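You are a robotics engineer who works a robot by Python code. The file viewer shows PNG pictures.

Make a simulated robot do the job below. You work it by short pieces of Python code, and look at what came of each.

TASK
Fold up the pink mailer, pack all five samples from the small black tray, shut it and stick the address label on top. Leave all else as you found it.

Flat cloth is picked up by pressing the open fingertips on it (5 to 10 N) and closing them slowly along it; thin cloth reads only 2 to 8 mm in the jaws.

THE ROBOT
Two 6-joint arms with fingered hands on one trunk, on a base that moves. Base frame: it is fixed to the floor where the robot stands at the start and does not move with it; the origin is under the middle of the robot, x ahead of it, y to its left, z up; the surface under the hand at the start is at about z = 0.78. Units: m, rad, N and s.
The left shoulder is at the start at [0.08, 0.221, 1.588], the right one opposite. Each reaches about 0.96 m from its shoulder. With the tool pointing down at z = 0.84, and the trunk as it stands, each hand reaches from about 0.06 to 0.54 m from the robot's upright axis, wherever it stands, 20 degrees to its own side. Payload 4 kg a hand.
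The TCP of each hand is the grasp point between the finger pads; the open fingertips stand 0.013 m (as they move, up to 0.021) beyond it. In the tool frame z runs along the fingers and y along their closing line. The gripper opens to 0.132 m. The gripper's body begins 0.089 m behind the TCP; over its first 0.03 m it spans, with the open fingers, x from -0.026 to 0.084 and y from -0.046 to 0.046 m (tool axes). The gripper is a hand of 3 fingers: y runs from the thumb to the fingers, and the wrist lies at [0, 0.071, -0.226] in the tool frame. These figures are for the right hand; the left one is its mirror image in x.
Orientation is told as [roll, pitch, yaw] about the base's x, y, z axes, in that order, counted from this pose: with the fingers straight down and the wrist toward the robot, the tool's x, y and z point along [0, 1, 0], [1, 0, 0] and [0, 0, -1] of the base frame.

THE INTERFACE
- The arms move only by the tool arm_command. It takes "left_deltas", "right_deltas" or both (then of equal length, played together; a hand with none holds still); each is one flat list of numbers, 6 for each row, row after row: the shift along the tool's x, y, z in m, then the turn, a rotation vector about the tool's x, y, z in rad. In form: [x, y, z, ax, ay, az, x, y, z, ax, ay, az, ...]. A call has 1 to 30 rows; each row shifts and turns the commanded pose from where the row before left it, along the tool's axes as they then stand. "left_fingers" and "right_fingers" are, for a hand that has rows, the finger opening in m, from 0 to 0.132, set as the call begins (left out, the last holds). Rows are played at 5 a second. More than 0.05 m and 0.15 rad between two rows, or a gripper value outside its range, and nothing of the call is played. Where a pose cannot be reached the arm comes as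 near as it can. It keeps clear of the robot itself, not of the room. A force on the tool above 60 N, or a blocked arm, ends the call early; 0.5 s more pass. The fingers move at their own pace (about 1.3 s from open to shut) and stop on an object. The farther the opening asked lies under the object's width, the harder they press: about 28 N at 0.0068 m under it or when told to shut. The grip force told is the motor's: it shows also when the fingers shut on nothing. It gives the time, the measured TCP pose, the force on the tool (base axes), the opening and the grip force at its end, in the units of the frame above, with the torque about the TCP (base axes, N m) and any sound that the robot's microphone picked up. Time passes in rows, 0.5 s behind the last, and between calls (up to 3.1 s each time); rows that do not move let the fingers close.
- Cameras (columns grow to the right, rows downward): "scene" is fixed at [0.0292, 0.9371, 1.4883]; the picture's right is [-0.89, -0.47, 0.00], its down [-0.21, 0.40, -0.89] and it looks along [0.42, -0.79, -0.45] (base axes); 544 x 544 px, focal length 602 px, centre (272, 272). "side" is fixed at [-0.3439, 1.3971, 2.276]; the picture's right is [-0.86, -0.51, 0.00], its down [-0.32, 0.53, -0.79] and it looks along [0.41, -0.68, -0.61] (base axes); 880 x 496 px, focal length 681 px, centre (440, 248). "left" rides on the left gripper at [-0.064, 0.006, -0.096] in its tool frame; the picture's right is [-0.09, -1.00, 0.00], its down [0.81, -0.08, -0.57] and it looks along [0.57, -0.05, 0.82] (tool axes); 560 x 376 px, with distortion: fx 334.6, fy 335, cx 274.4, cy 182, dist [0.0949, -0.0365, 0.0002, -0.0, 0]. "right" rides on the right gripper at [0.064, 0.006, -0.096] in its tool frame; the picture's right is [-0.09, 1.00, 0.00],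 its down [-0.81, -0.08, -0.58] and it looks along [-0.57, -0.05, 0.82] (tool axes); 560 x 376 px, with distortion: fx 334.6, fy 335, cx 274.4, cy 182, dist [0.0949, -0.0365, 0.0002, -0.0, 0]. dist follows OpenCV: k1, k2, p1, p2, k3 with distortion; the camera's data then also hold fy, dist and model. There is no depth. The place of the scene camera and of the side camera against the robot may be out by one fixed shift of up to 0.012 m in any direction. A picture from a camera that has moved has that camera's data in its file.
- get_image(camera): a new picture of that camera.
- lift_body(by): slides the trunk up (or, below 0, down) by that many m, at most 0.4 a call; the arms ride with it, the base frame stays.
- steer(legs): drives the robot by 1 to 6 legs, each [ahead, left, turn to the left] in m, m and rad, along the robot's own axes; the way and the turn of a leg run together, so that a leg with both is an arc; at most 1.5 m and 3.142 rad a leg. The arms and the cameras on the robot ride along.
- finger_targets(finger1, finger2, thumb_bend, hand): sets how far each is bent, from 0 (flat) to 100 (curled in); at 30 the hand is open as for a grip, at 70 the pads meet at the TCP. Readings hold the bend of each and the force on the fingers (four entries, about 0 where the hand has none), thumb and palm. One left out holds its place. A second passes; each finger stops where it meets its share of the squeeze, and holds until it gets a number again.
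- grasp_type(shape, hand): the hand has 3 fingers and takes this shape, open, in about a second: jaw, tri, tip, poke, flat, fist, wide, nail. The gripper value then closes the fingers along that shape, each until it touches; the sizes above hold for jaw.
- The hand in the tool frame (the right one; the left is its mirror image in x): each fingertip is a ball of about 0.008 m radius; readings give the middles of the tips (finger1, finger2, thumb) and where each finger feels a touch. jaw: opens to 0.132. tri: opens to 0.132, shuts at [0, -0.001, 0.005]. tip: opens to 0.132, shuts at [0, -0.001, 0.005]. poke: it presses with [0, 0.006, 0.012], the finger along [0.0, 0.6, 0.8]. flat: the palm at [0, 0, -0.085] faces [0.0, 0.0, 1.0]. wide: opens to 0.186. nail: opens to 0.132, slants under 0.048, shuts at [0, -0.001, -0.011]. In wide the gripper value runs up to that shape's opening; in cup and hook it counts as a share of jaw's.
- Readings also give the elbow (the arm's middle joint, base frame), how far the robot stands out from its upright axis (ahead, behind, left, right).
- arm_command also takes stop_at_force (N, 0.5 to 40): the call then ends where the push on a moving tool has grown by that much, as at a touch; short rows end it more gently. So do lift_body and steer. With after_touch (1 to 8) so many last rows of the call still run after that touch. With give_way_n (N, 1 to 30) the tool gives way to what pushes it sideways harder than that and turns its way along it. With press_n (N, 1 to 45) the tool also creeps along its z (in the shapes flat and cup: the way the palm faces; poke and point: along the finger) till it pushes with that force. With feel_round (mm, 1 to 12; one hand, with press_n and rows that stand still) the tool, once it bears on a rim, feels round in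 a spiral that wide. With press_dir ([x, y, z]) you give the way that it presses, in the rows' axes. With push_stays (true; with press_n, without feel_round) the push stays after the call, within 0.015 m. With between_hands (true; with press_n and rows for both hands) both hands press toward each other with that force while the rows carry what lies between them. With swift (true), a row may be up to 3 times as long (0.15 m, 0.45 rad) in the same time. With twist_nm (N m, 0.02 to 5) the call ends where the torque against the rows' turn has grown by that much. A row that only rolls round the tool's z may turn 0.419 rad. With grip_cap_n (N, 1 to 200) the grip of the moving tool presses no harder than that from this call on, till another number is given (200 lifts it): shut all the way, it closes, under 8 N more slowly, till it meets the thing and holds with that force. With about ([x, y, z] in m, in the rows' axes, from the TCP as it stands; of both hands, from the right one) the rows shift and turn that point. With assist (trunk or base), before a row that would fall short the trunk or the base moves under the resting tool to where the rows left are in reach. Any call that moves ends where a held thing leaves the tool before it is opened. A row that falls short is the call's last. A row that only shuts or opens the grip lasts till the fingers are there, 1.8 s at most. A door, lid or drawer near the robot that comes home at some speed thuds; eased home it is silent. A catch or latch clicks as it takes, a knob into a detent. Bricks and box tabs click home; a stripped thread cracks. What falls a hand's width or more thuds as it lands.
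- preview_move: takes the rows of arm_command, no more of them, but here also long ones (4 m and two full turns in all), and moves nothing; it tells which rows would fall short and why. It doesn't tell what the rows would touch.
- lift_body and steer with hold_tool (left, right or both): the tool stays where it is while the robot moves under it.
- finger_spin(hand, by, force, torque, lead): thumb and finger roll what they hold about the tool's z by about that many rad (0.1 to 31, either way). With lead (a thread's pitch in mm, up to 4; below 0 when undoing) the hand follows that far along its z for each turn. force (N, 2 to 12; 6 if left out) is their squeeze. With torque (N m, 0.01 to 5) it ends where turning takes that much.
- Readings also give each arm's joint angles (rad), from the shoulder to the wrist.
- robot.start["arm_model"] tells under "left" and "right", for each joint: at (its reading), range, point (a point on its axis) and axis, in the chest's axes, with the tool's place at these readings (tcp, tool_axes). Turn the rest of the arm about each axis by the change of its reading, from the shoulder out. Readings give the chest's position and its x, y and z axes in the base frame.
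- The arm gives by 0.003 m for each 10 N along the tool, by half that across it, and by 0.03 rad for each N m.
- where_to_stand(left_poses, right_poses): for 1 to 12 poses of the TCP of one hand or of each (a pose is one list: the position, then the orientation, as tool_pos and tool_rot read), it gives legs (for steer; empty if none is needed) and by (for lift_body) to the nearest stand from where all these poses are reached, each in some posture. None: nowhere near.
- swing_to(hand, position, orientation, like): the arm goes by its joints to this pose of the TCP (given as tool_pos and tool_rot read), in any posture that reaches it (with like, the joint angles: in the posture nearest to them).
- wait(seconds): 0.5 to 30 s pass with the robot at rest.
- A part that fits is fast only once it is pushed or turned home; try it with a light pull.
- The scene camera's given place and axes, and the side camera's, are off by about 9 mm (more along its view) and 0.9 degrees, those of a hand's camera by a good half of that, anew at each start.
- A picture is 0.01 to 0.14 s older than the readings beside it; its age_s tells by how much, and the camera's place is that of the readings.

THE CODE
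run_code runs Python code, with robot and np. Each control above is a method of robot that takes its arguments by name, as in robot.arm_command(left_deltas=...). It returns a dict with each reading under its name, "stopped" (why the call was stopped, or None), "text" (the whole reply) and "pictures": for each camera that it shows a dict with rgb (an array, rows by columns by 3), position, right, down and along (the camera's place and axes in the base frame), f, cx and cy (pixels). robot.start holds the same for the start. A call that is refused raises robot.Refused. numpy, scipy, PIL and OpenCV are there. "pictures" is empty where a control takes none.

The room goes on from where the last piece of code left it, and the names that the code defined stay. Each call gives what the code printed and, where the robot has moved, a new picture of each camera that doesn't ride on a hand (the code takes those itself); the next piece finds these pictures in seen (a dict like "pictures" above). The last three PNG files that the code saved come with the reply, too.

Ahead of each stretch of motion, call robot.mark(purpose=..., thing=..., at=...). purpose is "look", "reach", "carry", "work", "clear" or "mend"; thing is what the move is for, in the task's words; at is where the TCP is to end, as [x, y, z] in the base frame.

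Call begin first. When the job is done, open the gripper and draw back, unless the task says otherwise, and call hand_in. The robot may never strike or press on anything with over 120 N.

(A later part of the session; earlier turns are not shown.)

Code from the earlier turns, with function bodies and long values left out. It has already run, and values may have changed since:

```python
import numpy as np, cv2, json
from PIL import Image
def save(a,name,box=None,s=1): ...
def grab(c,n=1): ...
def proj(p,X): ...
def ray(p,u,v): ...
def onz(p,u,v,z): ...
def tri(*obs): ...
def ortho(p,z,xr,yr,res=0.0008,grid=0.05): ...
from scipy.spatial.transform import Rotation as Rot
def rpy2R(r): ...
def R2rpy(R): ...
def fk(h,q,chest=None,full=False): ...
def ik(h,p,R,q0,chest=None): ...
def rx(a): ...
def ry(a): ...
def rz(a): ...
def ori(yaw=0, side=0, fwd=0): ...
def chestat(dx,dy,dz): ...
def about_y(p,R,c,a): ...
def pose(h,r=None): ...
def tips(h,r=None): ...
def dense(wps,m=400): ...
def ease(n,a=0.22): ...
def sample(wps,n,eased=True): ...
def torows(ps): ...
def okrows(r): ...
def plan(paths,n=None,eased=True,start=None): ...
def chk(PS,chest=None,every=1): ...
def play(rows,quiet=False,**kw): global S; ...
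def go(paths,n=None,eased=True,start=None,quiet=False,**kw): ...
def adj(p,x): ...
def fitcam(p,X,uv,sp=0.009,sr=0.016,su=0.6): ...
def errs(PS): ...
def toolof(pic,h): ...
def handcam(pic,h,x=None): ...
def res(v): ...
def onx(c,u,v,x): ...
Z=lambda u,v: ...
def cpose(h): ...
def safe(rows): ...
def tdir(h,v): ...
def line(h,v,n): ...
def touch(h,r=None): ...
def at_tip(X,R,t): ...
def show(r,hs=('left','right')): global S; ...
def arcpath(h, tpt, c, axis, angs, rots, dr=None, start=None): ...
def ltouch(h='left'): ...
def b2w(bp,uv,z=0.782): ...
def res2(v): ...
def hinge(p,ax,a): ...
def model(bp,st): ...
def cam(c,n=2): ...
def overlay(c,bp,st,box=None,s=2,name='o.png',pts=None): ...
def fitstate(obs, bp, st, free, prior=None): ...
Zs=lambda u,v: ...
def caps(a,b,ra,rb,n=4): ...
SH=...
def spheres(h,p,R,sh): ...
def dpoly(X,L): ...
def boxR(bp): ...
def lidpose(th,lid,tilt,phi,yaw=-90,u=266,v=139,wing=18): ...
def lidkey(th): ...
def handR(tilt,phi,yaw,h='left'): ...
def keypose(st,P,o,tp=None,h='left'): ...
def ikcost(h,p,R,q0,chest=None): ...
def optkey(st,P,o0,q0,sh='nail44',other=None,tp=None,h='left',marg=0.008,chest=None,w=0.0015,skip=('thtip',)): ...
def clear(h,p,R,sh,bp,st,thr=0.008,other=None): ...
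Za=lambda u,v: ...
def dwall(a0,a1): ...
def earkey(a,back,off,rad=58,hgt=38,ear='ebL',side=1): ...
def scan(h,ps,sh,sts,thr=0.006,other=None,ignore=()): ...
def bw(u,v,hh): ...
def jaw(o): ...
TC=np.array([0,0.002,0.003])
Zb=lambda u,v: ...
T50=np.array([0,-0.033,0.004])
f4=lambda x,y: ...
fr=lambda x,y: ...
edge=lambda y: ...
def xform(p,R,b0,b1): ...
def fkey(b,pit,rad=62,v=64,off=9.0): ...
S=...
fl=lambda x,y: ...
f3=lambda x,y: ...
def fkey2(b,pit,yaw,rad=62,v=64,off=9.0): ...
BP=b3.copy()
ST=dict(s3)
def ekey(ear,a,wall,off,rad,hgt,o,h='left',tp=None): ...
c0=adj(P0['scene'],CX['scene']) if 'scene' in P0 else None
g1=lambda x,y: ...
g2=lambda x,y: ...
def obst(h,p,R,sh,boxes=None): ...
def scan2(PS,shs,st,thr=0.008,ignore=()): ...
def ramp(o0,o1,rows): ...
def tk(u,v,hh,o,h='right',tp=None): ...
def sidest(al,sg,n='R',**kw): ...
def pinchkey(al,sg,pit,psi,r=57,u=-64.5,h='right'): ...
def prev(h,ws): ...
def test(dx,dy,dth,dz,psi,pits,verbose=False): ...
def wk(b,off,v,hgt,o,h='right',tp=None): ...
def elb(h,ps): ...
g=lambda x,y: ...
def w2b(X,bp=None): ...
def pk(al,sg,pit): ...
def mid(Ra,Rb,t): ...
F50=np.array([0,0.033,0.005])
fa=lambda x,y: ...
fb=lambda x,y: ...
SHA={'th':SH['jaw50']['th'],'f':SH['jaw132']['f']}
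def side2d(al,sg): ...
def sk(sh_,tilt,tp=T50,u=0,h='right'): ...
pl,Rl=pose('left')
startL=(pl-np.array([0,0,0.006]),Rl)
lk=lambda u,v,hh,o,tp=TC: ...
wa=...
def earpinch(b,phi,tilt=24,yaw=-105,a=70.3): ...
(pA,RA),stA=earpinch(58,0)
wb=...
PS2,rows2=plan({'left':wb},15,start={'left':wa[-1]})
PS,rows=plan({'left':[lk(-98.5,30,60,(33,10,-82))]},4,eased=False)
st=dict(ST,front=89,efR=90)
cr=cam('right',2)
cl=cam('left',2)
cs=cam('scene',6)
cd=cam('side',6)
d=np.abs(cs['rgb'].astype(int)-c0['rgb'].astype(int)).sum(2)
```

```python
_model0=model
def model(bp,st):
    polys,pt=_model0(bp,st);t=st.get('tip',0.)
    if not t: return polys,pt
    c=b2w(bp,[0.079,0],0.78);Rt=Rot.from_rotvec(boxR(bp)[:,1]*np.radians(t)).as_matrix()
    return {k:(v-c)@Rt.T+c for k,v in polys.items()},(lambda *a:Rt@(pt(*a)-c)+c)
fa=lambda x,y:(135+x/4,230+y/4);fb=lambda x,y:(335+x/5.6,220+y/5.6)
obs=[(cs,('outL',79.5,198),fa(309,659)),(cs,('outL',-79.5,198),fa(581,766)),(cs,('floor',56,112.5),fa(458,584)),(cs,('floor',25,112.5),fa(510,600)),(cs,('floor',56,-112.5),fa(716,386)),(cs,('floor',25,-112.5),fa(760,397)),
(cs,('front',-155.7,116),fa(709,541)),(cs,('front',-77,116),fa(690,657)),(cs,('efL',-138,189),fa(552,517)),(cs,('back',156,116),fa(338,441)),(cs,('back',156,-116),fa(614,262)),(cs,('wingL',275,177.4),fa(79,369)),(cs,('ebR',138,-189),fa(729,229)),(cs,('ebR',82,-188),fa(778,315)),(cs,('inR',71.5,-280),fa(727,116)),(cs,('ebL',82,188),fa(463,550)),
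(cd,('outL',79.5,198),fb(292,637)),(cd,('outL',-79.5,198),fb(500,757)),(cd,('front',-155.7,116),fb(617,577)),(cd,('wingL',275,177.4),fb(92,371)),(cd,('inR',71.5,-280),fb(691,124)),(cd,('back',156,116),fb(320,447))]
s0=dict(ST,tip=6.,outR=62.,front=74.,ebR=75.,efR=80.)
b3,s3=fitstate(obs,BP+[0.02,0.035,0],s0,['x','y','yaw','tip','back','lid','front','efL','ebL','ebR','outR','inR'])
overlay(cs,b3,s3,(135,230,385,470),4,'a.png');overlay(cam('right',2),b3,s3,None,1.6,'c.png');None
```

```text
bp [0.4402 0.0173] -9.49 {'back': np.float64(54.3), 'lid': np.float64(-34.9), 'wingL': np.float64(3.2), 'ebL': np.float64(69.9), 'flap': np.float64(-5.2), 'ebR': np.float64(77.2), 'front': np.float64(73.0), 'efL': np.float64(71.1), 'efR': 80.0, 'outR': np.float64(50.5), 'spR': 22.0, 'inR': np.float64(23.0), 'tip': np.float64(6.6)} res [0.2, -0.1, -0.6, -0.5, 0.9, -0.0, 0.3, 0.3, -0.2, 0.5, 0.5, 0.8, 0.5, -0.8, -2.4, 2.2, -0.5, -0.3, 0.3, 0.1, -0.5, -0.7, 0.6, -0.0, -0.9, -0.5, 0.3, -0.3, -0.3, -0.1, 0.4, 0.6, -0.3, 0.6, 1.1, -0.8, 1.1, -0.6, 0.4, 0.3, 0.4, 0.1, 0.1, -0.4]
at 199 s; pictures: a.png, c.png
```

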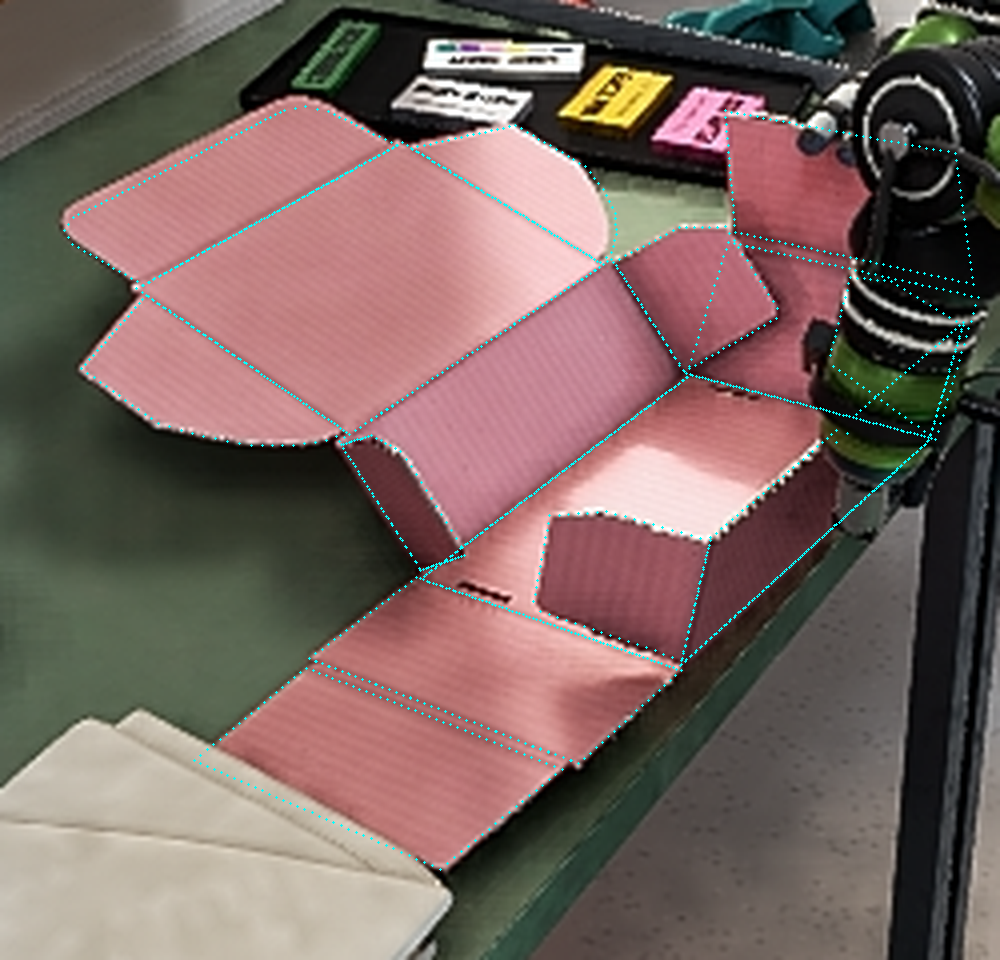

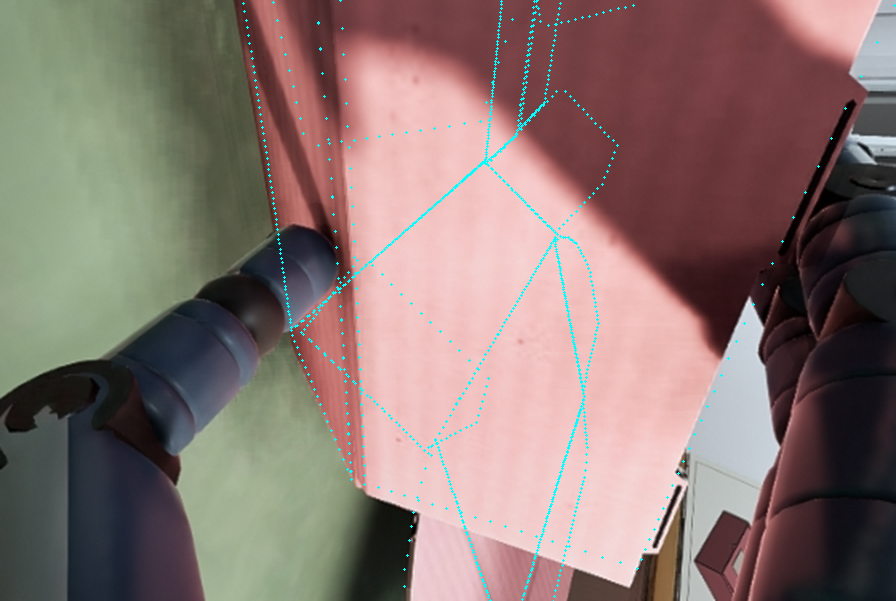

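```python
BP=b3.copy();STtip=dict(s3);ST=dict(s3,tip=0.,outR=47.,ebR=72.,efR=74.)
print([w2b(t) for t in tips('left')],[w2b(t) for t in tips('right')])
def fpinch(b,phi,tilt=24,yaw=-75,a=71.):
    st=dict(ST,front=b,efL=a);return keypose(st,('efL',-77-52,116+44,0),(tilt,phi,yaw),[0,0,0.0045],'left'),st
(pF,RF),_=fpinch(73,8)
_,pt=model(BP,ST);print('skew',np.round(RF.T@(pt('efL',-100,150,1)-pt('efL',-100,150,0))*1000,2))
pl,Rl=pose('left')
wL=[(pl+boxR(BP)@np.array([-0.026,0.008,0.004]),Rl),lk(-122,50,108,(30,10,-80),[0,0,0]),(pF-RF[:,2]*0.052,RF)]
pr,Rr=pose('right');RR_=handR(56,0,-90,'right')
wR=[(pr+boxR(BP)@np.array([0,-0.035,0.006]),mid(Rr,RR_,0.3)),(at_tip(bw(2,-212,160),RR_,[0,0.076,0.005]),RR_)]
PS,rows=plan({'left':wL,'right':wR},11);print(len(rows['left']),safe(rows))
scan2({k:v[2:] for k,v in PS.items()},{'right':SHA,'left':lambda i:jaw(min(0.05,0.013*(i+2)))},ST,thr=0.006)
scan2({k:v[:3] for k,v in PS.items()},{'right':SHA,'left':lambda i:jaw(min(0.05,0.013*(i)))},STtip,thr=0.004)
```

```text
[array([-111.7,  -20.7,   57.9]), array([-88.9, -16.9,  63.7]), array([-101. ,  -17.8,   63.7])] [array([  -8.8, -127.7,  163.4]), array([  14.9, -126.4,  164.5]), array([   5.9, -173. ,   64.1])]
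skew [0.07 0.94 0.33]
11 True
  near: {('l', 'f2tip', 'front'): (4.1, 0), ('r', 'thtip', 'outR'): (5.9, 0), ('r', 'thtip', 'spR'): (0.9, 0), ('r', 'thtip', 'inR'): (0.5, 0), ('r', 'th', 'disp'): (16, 9)}
  near: {('l', 'f2tip', 'front'): (-4.7, 0), ('l', 'f2', 'front'): (-7.8, 0), ('r', 'thtip', 'outR'): (-2.8, 0), ('r', 'thtip', 'spR'): (-2.3, 0), ('r', 'f1', 'inR'): (2.9, 0), ('r', 'thtip', 'inR'): (3.1, 0)}
at 201 s; pictures: scene, side
```

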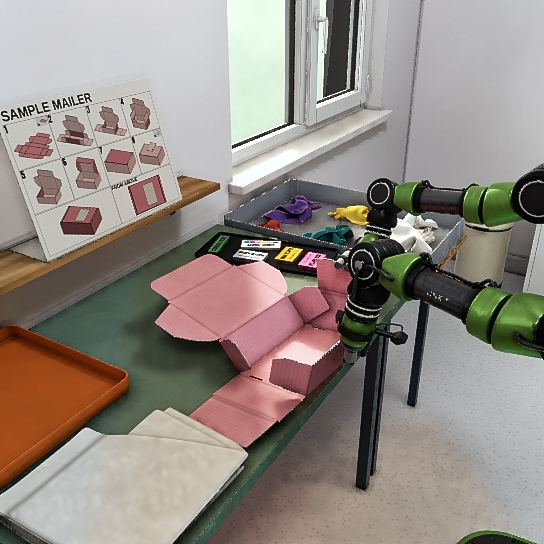

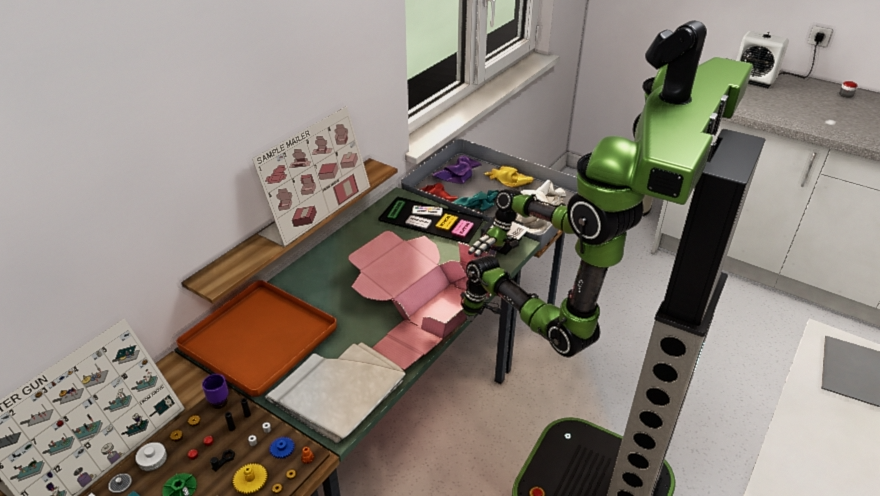

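```python
wR[-1]=(at_tip(bw(2,-208,166),RR_,[0,0.076,0.005]),RR_)
PS,rows=plan({'left':wL,'right':wR},12)
robot.mark(purpose='mend',thing='front left ear of the pink mailer (let the box down, take the ear)',at=pF.tolist())
if safe(rows): r=play(rows,left_fingers=0.05)
cs=cam('scene',4);cr=cam('right',2);cd=cam('side',4);cl=cam('left',2)
overlay(cs,BP,ST,(135,230,385,470),4,'a.png');overlay(cd,BP,ST,(335,220,505,390),5.6,'b.png');Image.fromarray(np.vstack([overlay(cl,BP,ST,None,1.6,None),overlay(cr,BP,ST,None,1.6,None)])).save('c.png')
```

```text
t 204.6 stopped None
left pos [0.4003, 0.1746, 0.8903] rot [  8.8 -23.9 -88.3] F [-0.2, 0.4, 0.4] T [-0.02, 0.0, -0.01] open 0.05 grip 0.0
    ff [0.0, 0.0, 0.1, 0.1, 0.0, 0.0] bend [55.0, 55.0, 55.0] q [-0.051, 0.086, 0.0, 1.658, -0.293, -1.639, -1.447]
    tips [[0.3902, 0.1416, 0.8973], [0.4134, 0.1438, 0.9009], [0.3998, 0.204, 0.8727]] touch None
right pos [0.3997, -0.2337, 0.8873] rot [ -0.2 -55.9  80.6] F [-0.5, -0.9, 1.5] T [-0.03, -0.03, 0.01] open 0.0966 grip 0.0
    ff [0.0, 0.1, 0.1, 0.1, 0.1, 0.0] bend [28.0, 28.0, 55.0] q [0.363, 0.187, 0.0, 1.381, 0.274, -1.616, -1.758]
    tips [[0.3957, -0.1851, 0.9465], [0.4191, -0.1893, 0.9476], [0.3967, -0.2492, 0.8569]] touch None
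  > stops so far: 1, the hardest at 66 N
at 205 s; pictures: scene, side, a.png, b.png, c.png
```

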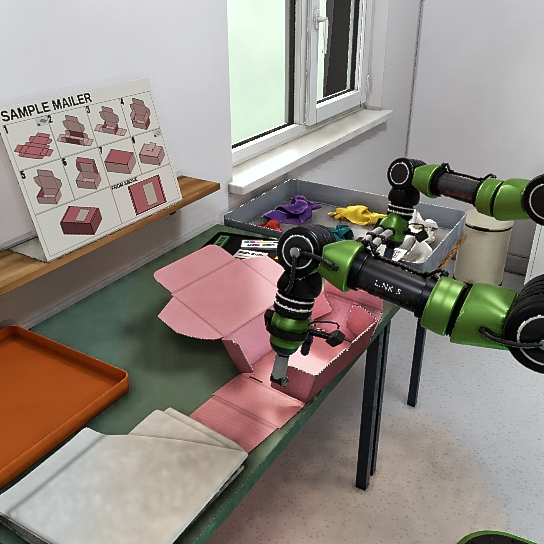

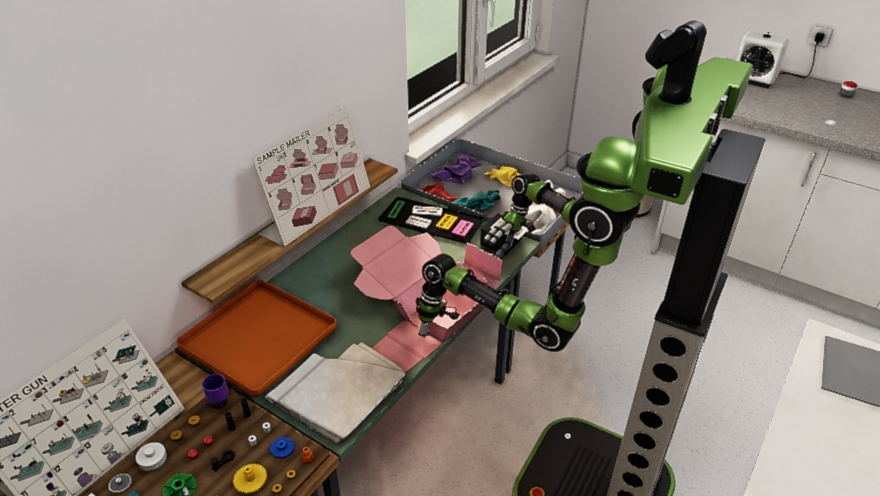

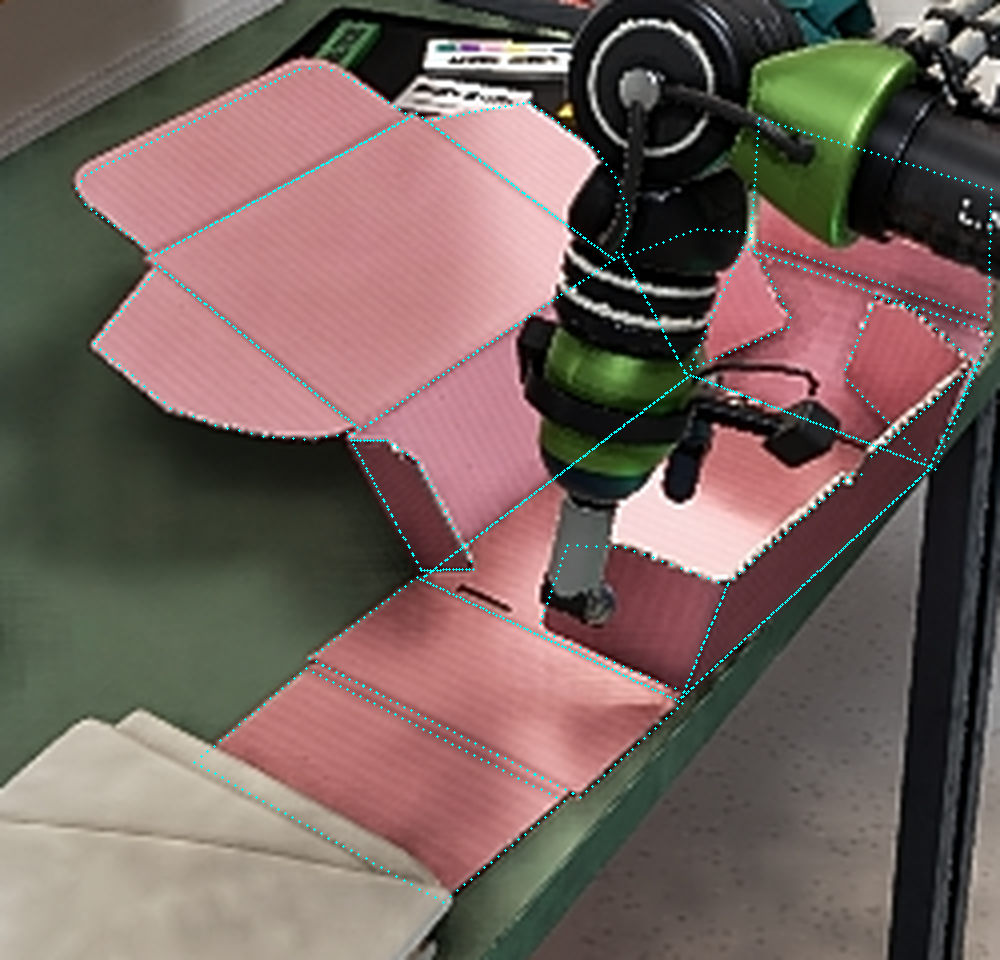

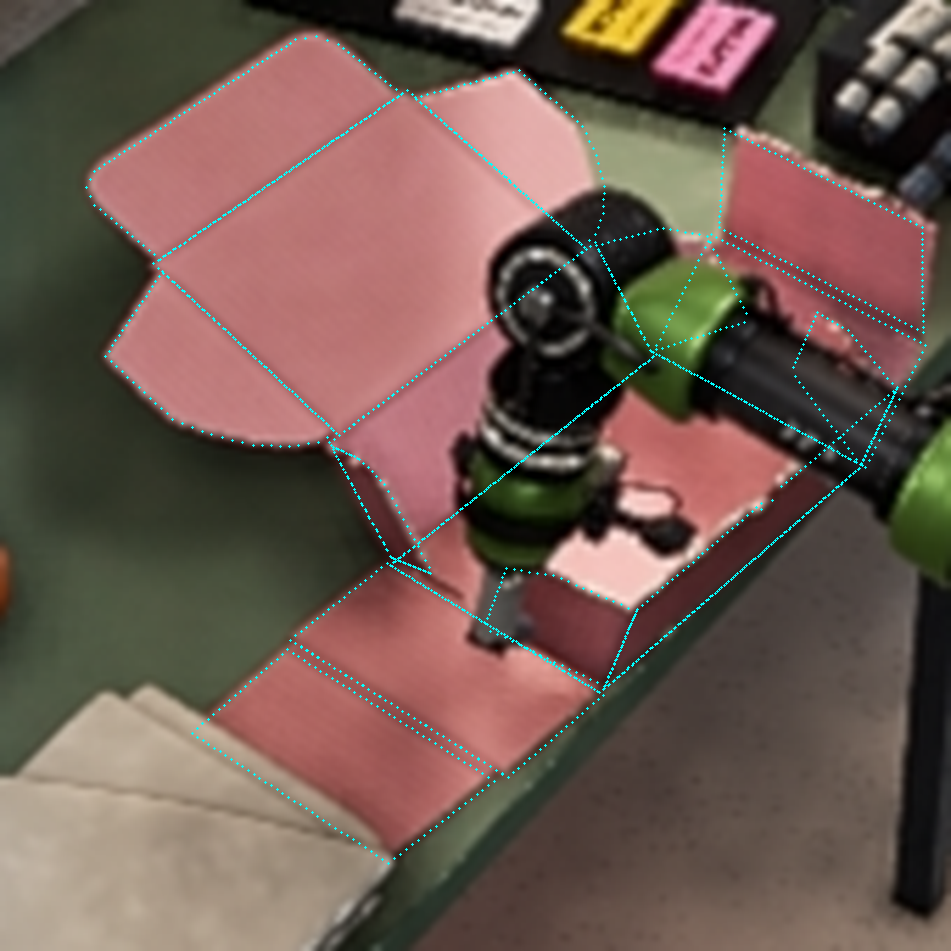

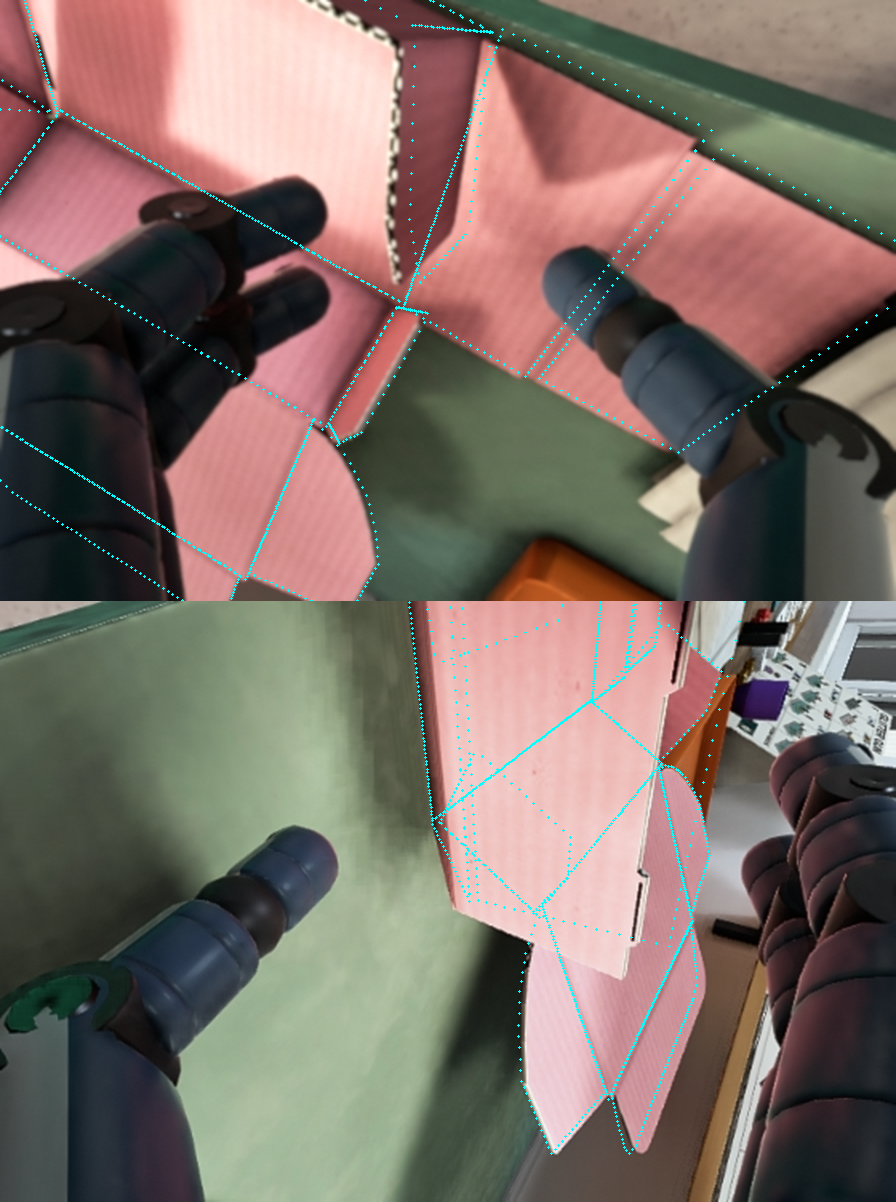

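```python
obs=[(cs,('outL',79.5,198),fa(309,659)),(cs,('outL',-79.5,198),fa(578,796)),(cs,('floor',56,112.5),fa(458,588)),(cs,('floor',25,112.5),fa(511,610)),(cs,('front',-155.7,116),fa(728,581)),(cs,('back',156,116),fa(349,436)),(cs,('wingL',275,177.4),fa(91,346)),(cs,('ebL',82,188),fa(473,568)),
(cd,('inR',71.5,-280),fb(737,128)),(cd,('inR',-71.5,-280),fb(937,225)),(cr,('inR',71.5,-280),fr(625,978)),(cr,('outR',79.5,-198),fr(451,903)),(cr,('outR',79.5,-119),fr(433,820)),
(cl,('outL',-79.5,198),fl(697,137)),(cl,('outL',79.5,198),fl(525,377)),(cl,('efL',-138,189),fl(399,284)),(cl,('front',-155.7,116),fl(396,38)),(cl,('ebL',138,189),fl(358,436))]
b3,s3=fitstate(obs,BP,dict(ST,outR=42.),['x','y','yaw','back','lid','front','efL','ebL','outR','inR'])
BP=b3.copy();ST=dict(s3)
def twokey(al,sg,r,rho=None,tilt=None,h='right',u=0,gap=0.,D=67.,off=8.5):
    # fingertips on the inner panel at r; thumb on the outer wall (rho found from D) or, with tilt, free
    o,i,_=side2d(al,sg);F=i(r,off+gap)
    if tilt is None:
        from scipy.optimize import brentq
        rr=np.linspace(20,79,600);d=np.array([np.linalg.norm(o(x,off)-F) for x in rr])-D
        k=np.argmin(abs(d));T=o(rr[k],off);tilt=np.degrees(np.arctan2(F[1]-T[1],T[0]-F[0]));rho=rr[k]
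    return sk(F,tilt,F50,u,h),round(tilt,1),rho
a0,s0_=ST['outR'],ST['spR']+ST['inR']
KR=[(a0,s0_,60,50,16),(a0+2,s0_+4,52,48,0),(55,56,50,46,0),(68,63,47,44,0),(78,66,45,42,0),(85,68,44,40,0)]
wR=[]
for al,sg,r_,t,gp in KR:
    (p,R),t,_=twokey(al,sg,r_,tilt=t,gap=gp);wR.append((p,R));th=w2b(p+R@T50)
    print((round(al),round(sg)),th,'outer at',np.round(side2d(al,sg)[0](th[2]/np.sin(np.radians(al)))),clear('right',p,R,'jaw50',BP,sidest(al,sg),thr=0.008),obst('right',p,R,'jaw50'))
```

```text
bp [0.4408 0.0147] -9.85 {'back': np.float64(53.2), 'lid': np.float64(-36.1), 'wingL': np.float64(3.2), 'ebL': np.float64(68.3), 'flap': np.float64(-5.2), 'ebR': 72.0, 'front': np.float64(74.7), 'efL': np.float64(74.9), 'efR': 74.0, 'outR': np.float64(42.5), 'spR': 22.0, 'inR': np.float64(16.5), 'tip': 0.0} res [0.3, -1.4, 0.2, -0.8, 1.2, -0.9, 0.3, -0.6, -1.2, -1.0, 0.1, -0.6, 0.7, 0.1, -0.9, -1.4, 2.0, -1.0, 1.2, -0.8, -0.6, -1.3, 1.1, 2.7, -1.9, 4.8, 2.5, -1.9, -3.5, -0.5, 0.4, -1.4, 3.1, 0.9, 0.2, -0.4]
(42, 38) [   0.  -257.1   65.6] outer at [196.  60.] [] (33, 'th')
(44, 42) [   0.  -234.2   65.4] outer at [192.  60.] [('f2', 'inR', 3.7), ('f1', 'inR', 3.7), ('f2tip', 'inR', -0.5), ('f1tip', 'inR', -0.5)] (54, 'palm')
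(55, 56) [  -0.  -201.7   75.1] outer at [179.  71.] [('f2tip', 'inR', -0.5), ('f1tip', 'inR', -0.5)] (87, 'palm')
(68, 63) [  -0.  -171.3   76.6] outer at [158.  74.] [('f2tip', 'inR', -0.5), ('f1tip', 'inR', -0.5)] (115, 'palm')
(78, 66) [  -0.  -151.4   74.2] outer at [143.  73.] [('thtip', 'outR', 7.5), ('thtip', 'spR', 7.5), ('f2tip', 'inR', -0.5), ('f1tip', 'inR', -0.5)] (134, 'palm')
(85, 68) [  -0.  -138.6   71.3] outer at [134.  72.] [('thtip', 'outR', 4.4), ('thtip', 'spR', 6.2), ('f2tip', 'inR', -0.5), ('f1tip', 'inR', -0.5)] (148, 'palm')
at 205 s; pictures: none, as the robot has not moved
```

```python
(pF,RF),_=fpinch(74.5,8,a=74.5,yaw=-78,tilt=22)
robot.mark(purpose='reach',thing='front left ear and right inner wall of the pink mailer',at=pF.tolist())
PS,rows=plan({'left':[(pF,RF)],'right':[wR[0]]},7)
scan2(PS,{'right':lambda i:{'th':SH['jaw50']['th'],'f':jaw(max(0.05,0.132-0.012*i))['f']},'left':'jaw50'},ST,thr=0.006)
r=play(rows,right_fingers=0.05,quiet=True)
r=play({'left':np.zeros((6,6))},left_fingers=0.0,grip_cap_n=15);show(S,('right',))
cl=cam('left',2);im1=overlay(cl,BP,ST,None,1.6,None)
ff=r['left_finger forces']
if ff[4]>8 and ff[0]>2 and ff[1]>2:
    robot.mark(purpose='work',thing='right side wall of the pink mailer (raise it)',at=wR[-1][0].tolist())
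    PS,rows=plan({'right':wR[1:]},15)
    if safe(rows): r=play(rows);show(S,('left',))
st=sidest(85,68,ebR=100)
cs=cam('scene',4);cr=cam('right',2);cd=cam('side',4)
overlay(cs,BP,st,(135,230,385,470),4,'a.png');overlay(cd,BP,st,(335,220,505,390),5.6,'b.png');Image.fromarray(np.vstack([im1,overlay(cr,BP,st,None,1.6,None)])).save('c.png')
```

```text
near: {('r', 'th', 'disp'): (24, 0)}
t 209.6 stopped None
left pos [0.4127, 0.1522, 0.8487] rot [  8.4 -21.7 -90.9] F [-0.9, -0.8, 0.2] T [0.03, 0.02, 0.06] open 0.0008 grip 15.4
    ff [7.4, 6.2, 0.1, 0.0, 13.6, 0.0] bend [70.0, 71.0, 72.0] q [-0.122, 0.131, 0.0, 1.478, -0.335, -1.525, -1.389]
    tips [[0.4017, 0.1424, 0.8454], [0.4246, 0.1459, 0.8493], [0.4133, 0.159, 0.843]] touch [array([0.4007, 0.147 , 0.8441]), array([0.4245, 0.1508, 0.8481]), array([0.4143, 0.1516, 0.8435])]
  > stops so far: 1, the hardest at 66 N
t 209.6 stopped None
right pos [0.3986, -0.2206, 0.8734] rot [  0.  -50.   80.4] F [0.1, 0.2, -0.1] T [0.02, 0.01, -0.01] open 0.0499 grip 0.1
    ff [0.1, 0.0, 0.0, 0.0, 0.0, 0.1] bend [55.0, 55.0, 55.0] q [0.291, 0.166, 0.0, 1.41, 0.175, -1.595, -1.688]
    tips [[0.3915, -0.1937, 0.8956], [0.4146, -0.1981, 0.8949], [0.395, -0.239, 0.8448]] touch None
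  > stops so far: 1, the hardest at 66 N
t 213.3 stopped None
right pos [0.4217, -0.1002, 0.8761] rot [  0.  -40.1  80. ] F [-1.7, -0.9, 1.4] T [0.08, -0.01, 0.03] open 0.0498 grip 0.0
    ff [1.1, 1.1, 0.1, 0.0, 0.0, 0.1] bend [55.0, 54.0, 55.0] q [-0.065, 0.194, 0.0, 1.435, 0.002, -1.627, -1.326]
    tips [[0.4153, -0.0699, 0.8937], [0.4392, -0.0727, 0.8937], [0.4172, -0.1232, 0.8511]] touch [array([ 0.4139, -0.064 ,  0.8871]), array([ 0.4369, -0.0661,  0.8875]), None]
  > stops so far: 1, the hardest at 66 N
t 213.3 stopped None
left pos [0.413, 0.1524, 0.8485] rot [  8.5 -21.7 -90.9] F [0.2, -0.5, -0.4] T [0.0, 0.04, 0.02] open 0.0007 grip 15.1
    ff [7.8, 6.1, 0.1, 0.0, 13.6, 0.0] bend [70.0, 71.0, 72.0] q [-0.122, 0.131, 0.0, 1.478, -0.335, -1.525, -1.388]
    tips [[0.402, 0.1426, 0.8452], [0.4249, 0.1461, 0.8491], [0.4136, 0.1592, 0.8428]] touch [array([0.4024, 0.1484, 0.8443]), array([0.424 , 0.151 , 0.8475]), array([0.4144, 0.1526, 0.8433])]
  > stops so far: 1, the hardest at 66 N
at 213 s; pictures: scene, side, a.png, b.png, c.png
```

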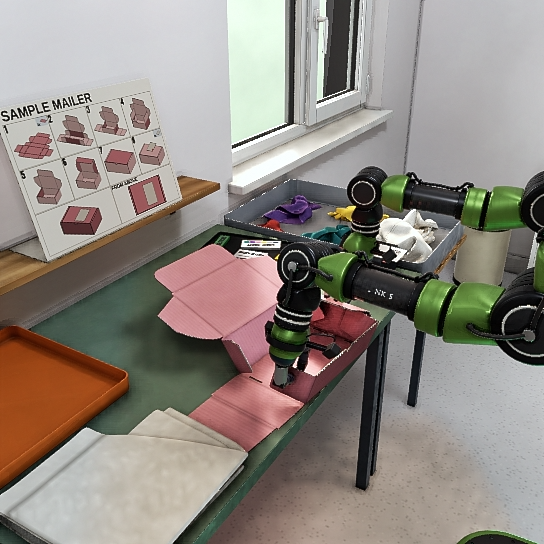

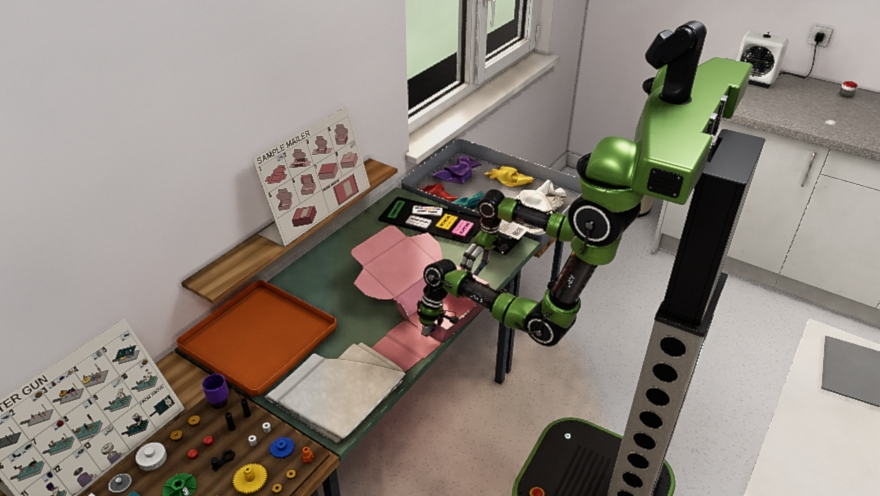

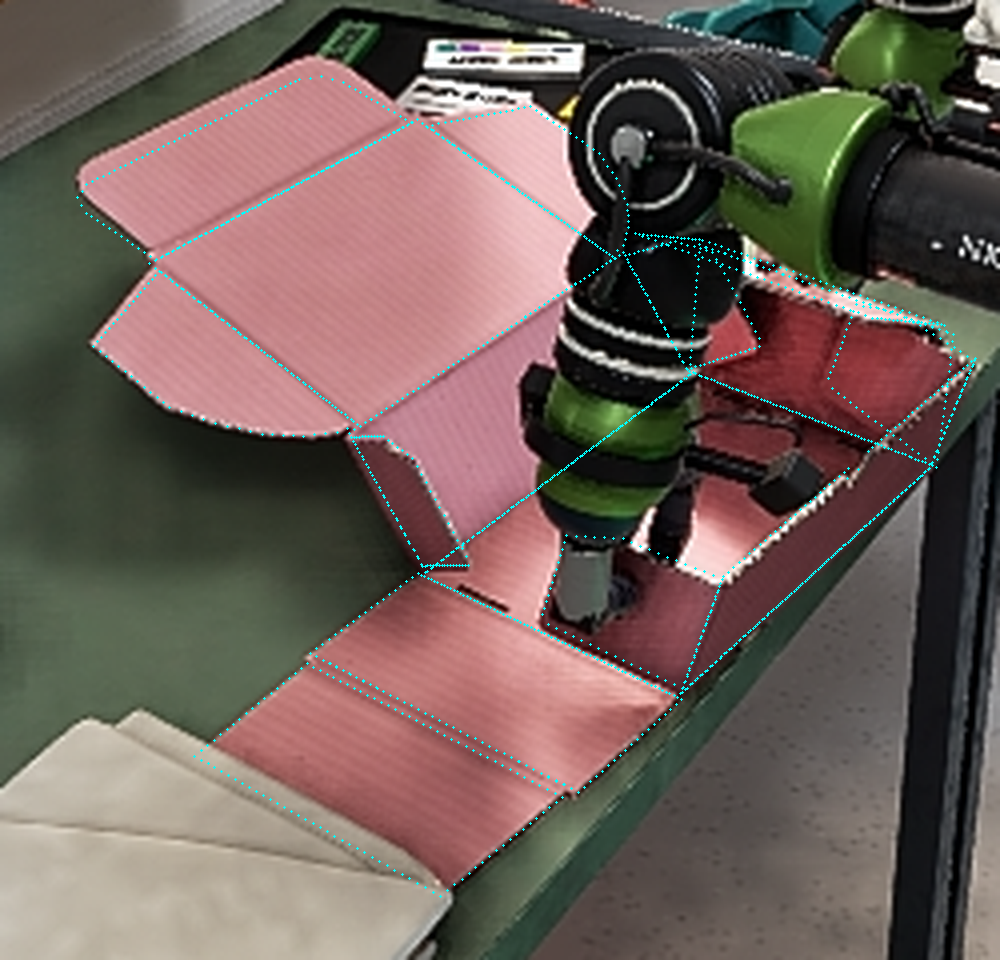

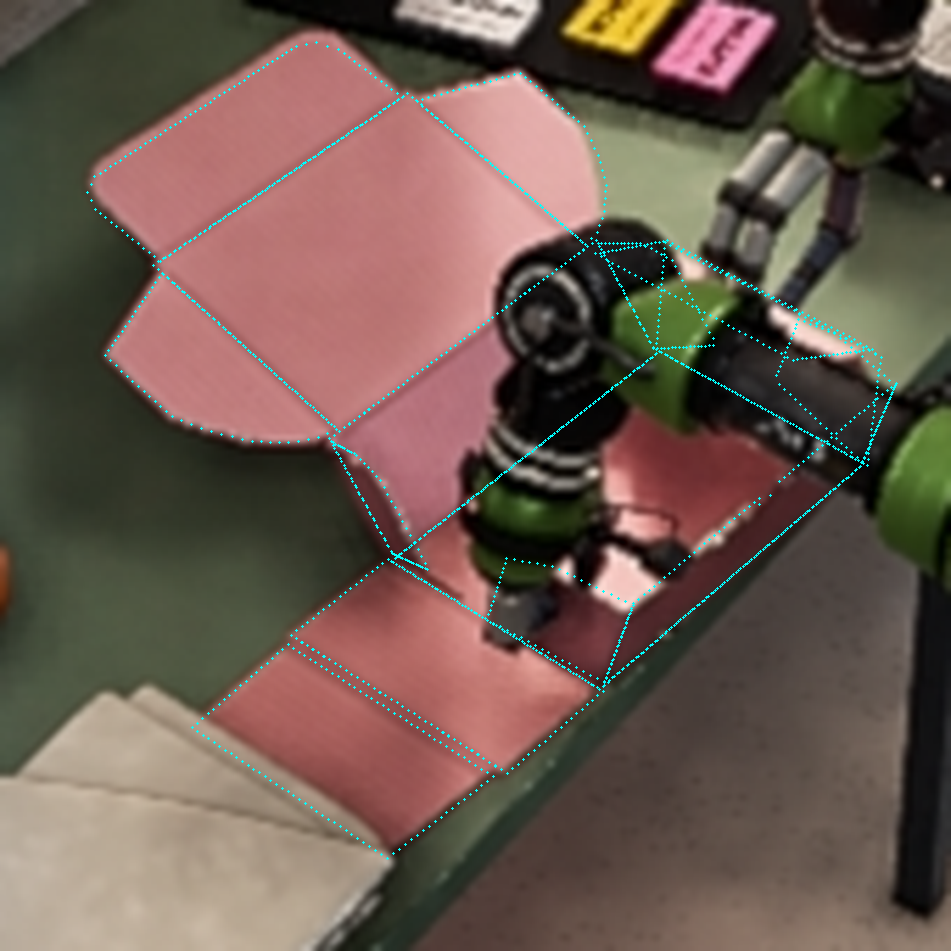

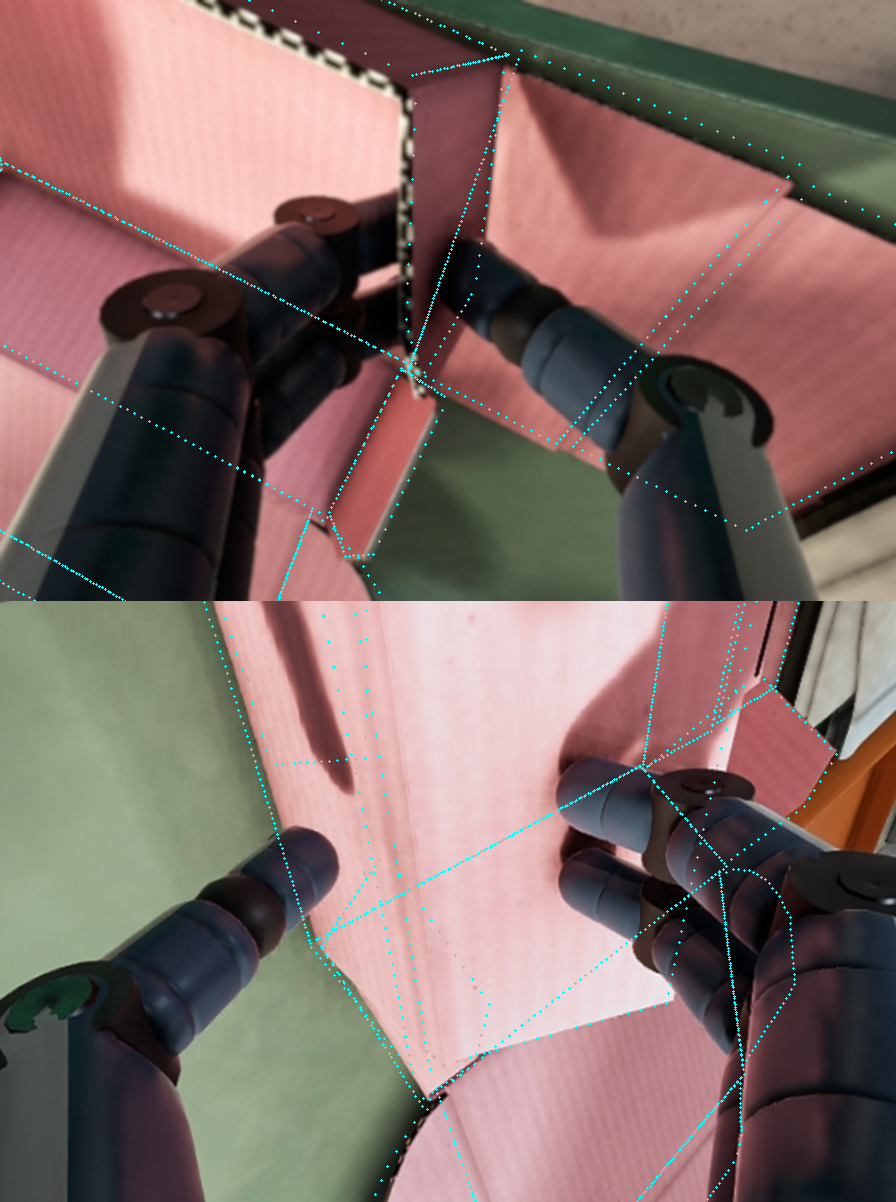

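```python
cr=cam('right',5);cl=cam('left',3);cs=cam('scene',5)
a=cr['rgb'].astype(float);a=np.clip((a-120)*2.0,0,255).astype(np.uint8)
save(a,'c.png',(110,0,530,376),2.4);save(cs['rgb'],'a.png',(290,280,400,390),8);save(cl['rgb'],'b.png',None,1.6)
```

```text
at 213 s; pictures: c.png, a.png, b.png
```

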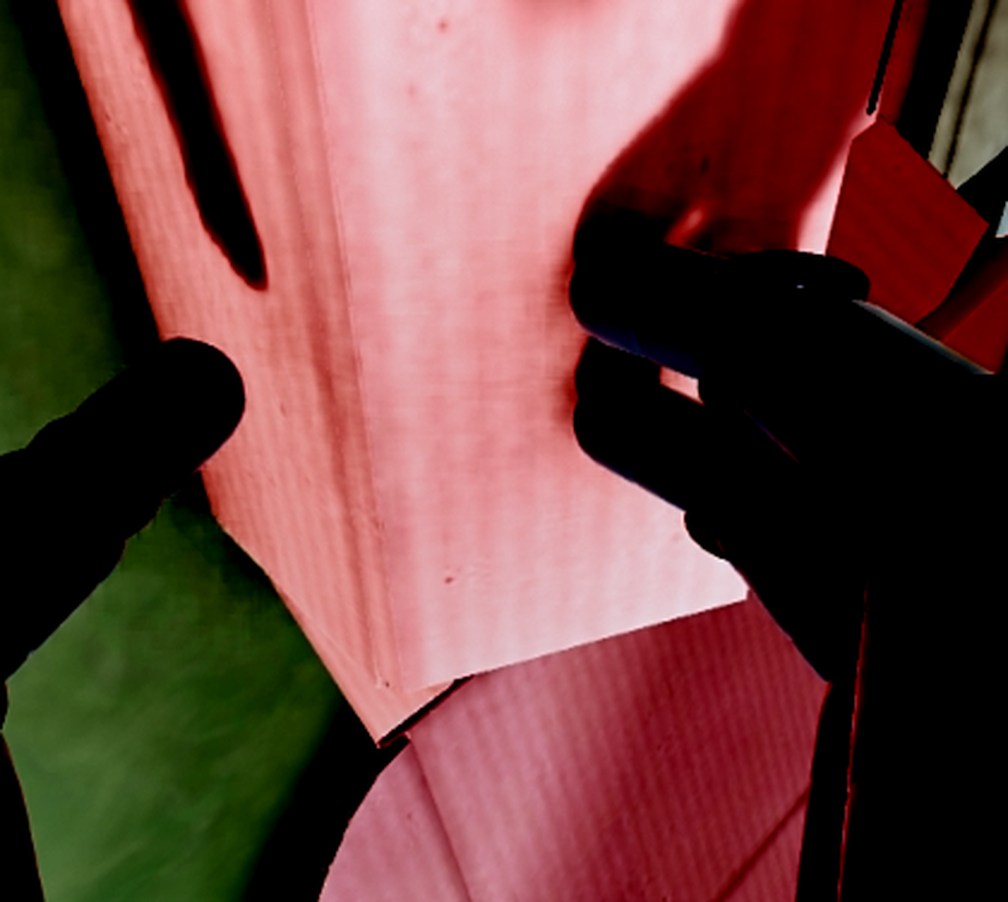

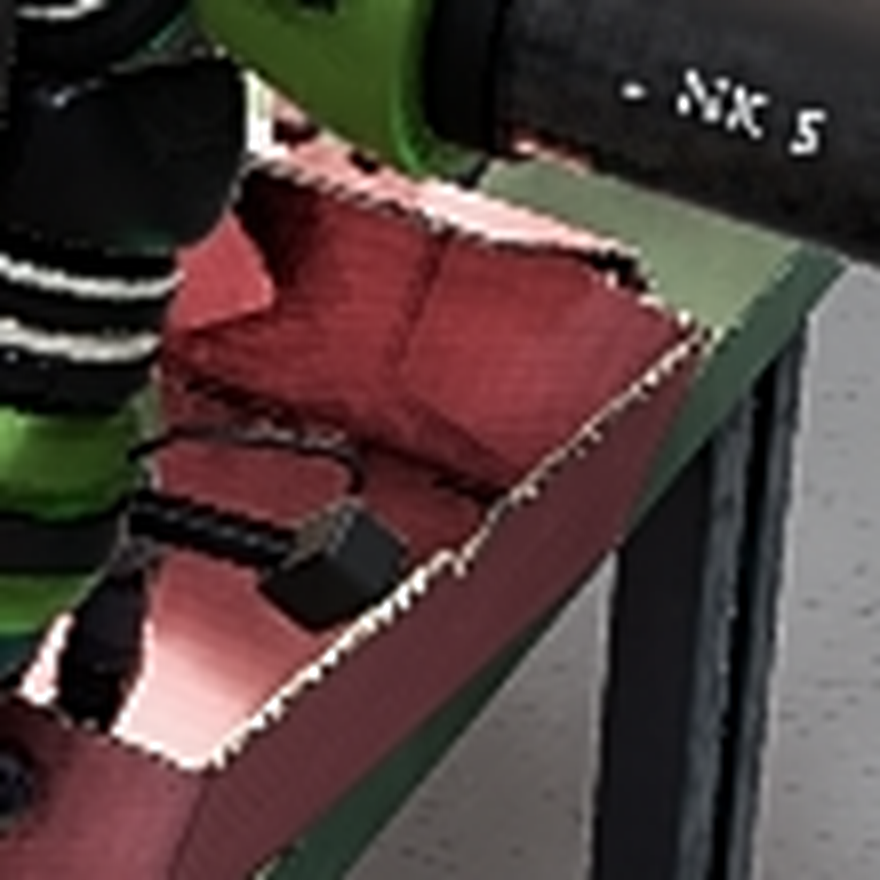

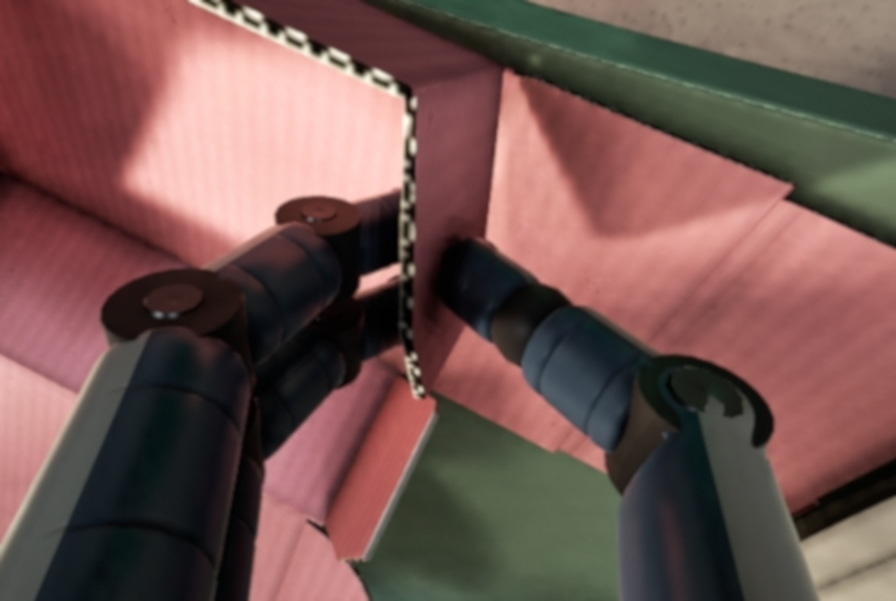

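```python
g=lambda x,y:(110+x/2.4,y/2.4)
obs=[(cr,('outR',79.5,-119,-1.5),g(216,519)),(cr,('spR',75.5,-204.5,-1.5),g(404,690)),(cr,('spR',75.5,-198,-1.5),g(378,686)),(cr,('inR',-24,-280,-1.5),g(850,146)),(cr,('back',156,-116,-1.5),g(380,745)),
(cs,('wingL',275,177.4),fa(91,346)),(cs,('floor',56,112.5),fa(458,586)),(cs,('front',-155.7,116),fa(725,579)),(cs,('front',-155.7,-116),(290+706/8,280+334/8)),
(cl,('outL',-79.5,198,1.5),fl(793,186)),(cl,('outL',79.5,198,1.5),fl(553,452)),(cl,('efL',-138,189),fl(418,399)),(cl,('front',-155.7,116),fl(408,90)),(cl,('ebL',138,189),fl(365,560)),(cl,('ebL',82,188),fl(436,405))]
b3,s3=fitstate(obs,BP,sidest(88,64),['x','y','yaw','back','lid','front','efL','ebL','outR','inR'])
print([w2b(t,b3) for t in tips('right')])
```

```text
bp [0.4437 0.0154] -10.19 {'back': np.float64(52.9), 'lid': np.float64(-36.3), 'wingL': np.float64(3.2), 'ebL': np.float64(70.6), 'flap': np.float64(-5.2), 'ebR': 88, 'front': np.float64(74.0), 'efL': np.float64(74.8), 'efR': 88, 'outR': np.float64(90.0), 'spR': 32.0, 'inR': np.float64(31.6), 'tip': 0.0} res [-5.4, 3.3, 2.1, 1.3, 0.8, 0.3, -0.7, 1.8, -4.5, 7.1, -0.6, -0.1, -0.3, -0.8, -2.1, -0.5, -0.2, -1.9, 1.5, -3.3, 0.8, -0.8, 1.4, -5.0, 6.3, 1.6, -0.0, -2.3, 1.0, 0.1]
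[array([-12.8, -88.9, 113.7]), array([ 11.2, -87.5, 113.7]), array([  -1.6, -141.1,   71.1])]
at 213 s; pictures: none, as the robot has not moved
```

```python
BP=b3.copy();ST=dict(s3)
def about(p,R,c,axis,deg,rotdeg=None,tp=(0,0,0.0045)):
    Q=Rot.from_rotvec(axis*np.radians(deg)).as_matrix();Q2=Q if rotdeg is None else Rot.from_rotvec(axis*np.radians(rotdeg)).as_matrix()
    X=c+Q@(p+R@np.array(tp)-c);return at_tip(X,Q2@R,tp),Q2@R
pl,Rl=pose('left');ax=boxR(BP)[:,1];c=bw(-77,0,1)
w=[about(pl,Rl,c,ax,d) for d in (7.5,15.5)]
robot.mark(purpose='work',thing='front wall of the pink mailer (stand it upright by its ear)',at=w[-1][0].tolist())
PS,rows=plan({'left':w},5,eased=False)
if safe(rows): r=play(rows,stop_at_force=8);show(S,('right',))
st=dict(ST,front=89)
cs=cam('scene',4);cr=cam('right',2);cl=cam('left',2)
overlay(cs,BP,st,(185,280,405,450),4.5,'a.png');Image.fromarray(np.vstack([overlay(cl,BP,st,None,1.6,None),overlay(cr,BP,st,None,1.6,None)])).save('c.png')
```

```text
t 214.9 stopped None
left pos [0.4283, 0.1495, 0.8387] rot [ -7.6 -18.3 -85.2] F [-0.3, 0.7, 1.0] T [0.0, -0.04, 0.04] open 0.0008 grip 15.5
    ff [7.7, 6.5, 0.0, 0.1, 14.0, 0.0] bend [70.0, 71.0, 72.0] q [-0.133, 0.372, 0.0, 1.126, -0.353, -1.679, -1.429]
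    tips [[0.4168, 0.1411, 0.837], [0.4405, 0.1417, 0.8354], [0.4274, 0.1566, 0.8334]] touch [array([0.4163, 0.1454, 0.837 ]), array([0.4396, 0.1473, 0.8345]), array([0.4278, 0.1499, 0.8339])]
  > stops so far: 1, the hardest at 66 N
t 214.9 stopped None
right pos [0.422, -0.1003, 0.8761] rot [  0.  -40.1  80. ] F [-0.3, -0.5, 1.4] T [0.03, 0.04, -0.01] open 0.0498 grip 0.0
    ff [1.4, 0.0, 0.0, 0.0, 0.0, 0.0] bend [55.0, 55.0, 55.0] q [-0.065, 0.194, 0.0, 1.435, 0.002, -1.627, -1.326]
    tips [[0.4153, -0.0688, 0.8938], [0.4385, -0.0746, 0.8934], [0.4175, -0.1233, 0.8511]] touch [array([ 0.4162, -0.0626,  0.8871]), None, None]
  > stops so far: 1, the hardest at 66 N
at 215 s; pictures: scene, side, a.png, c.png
```

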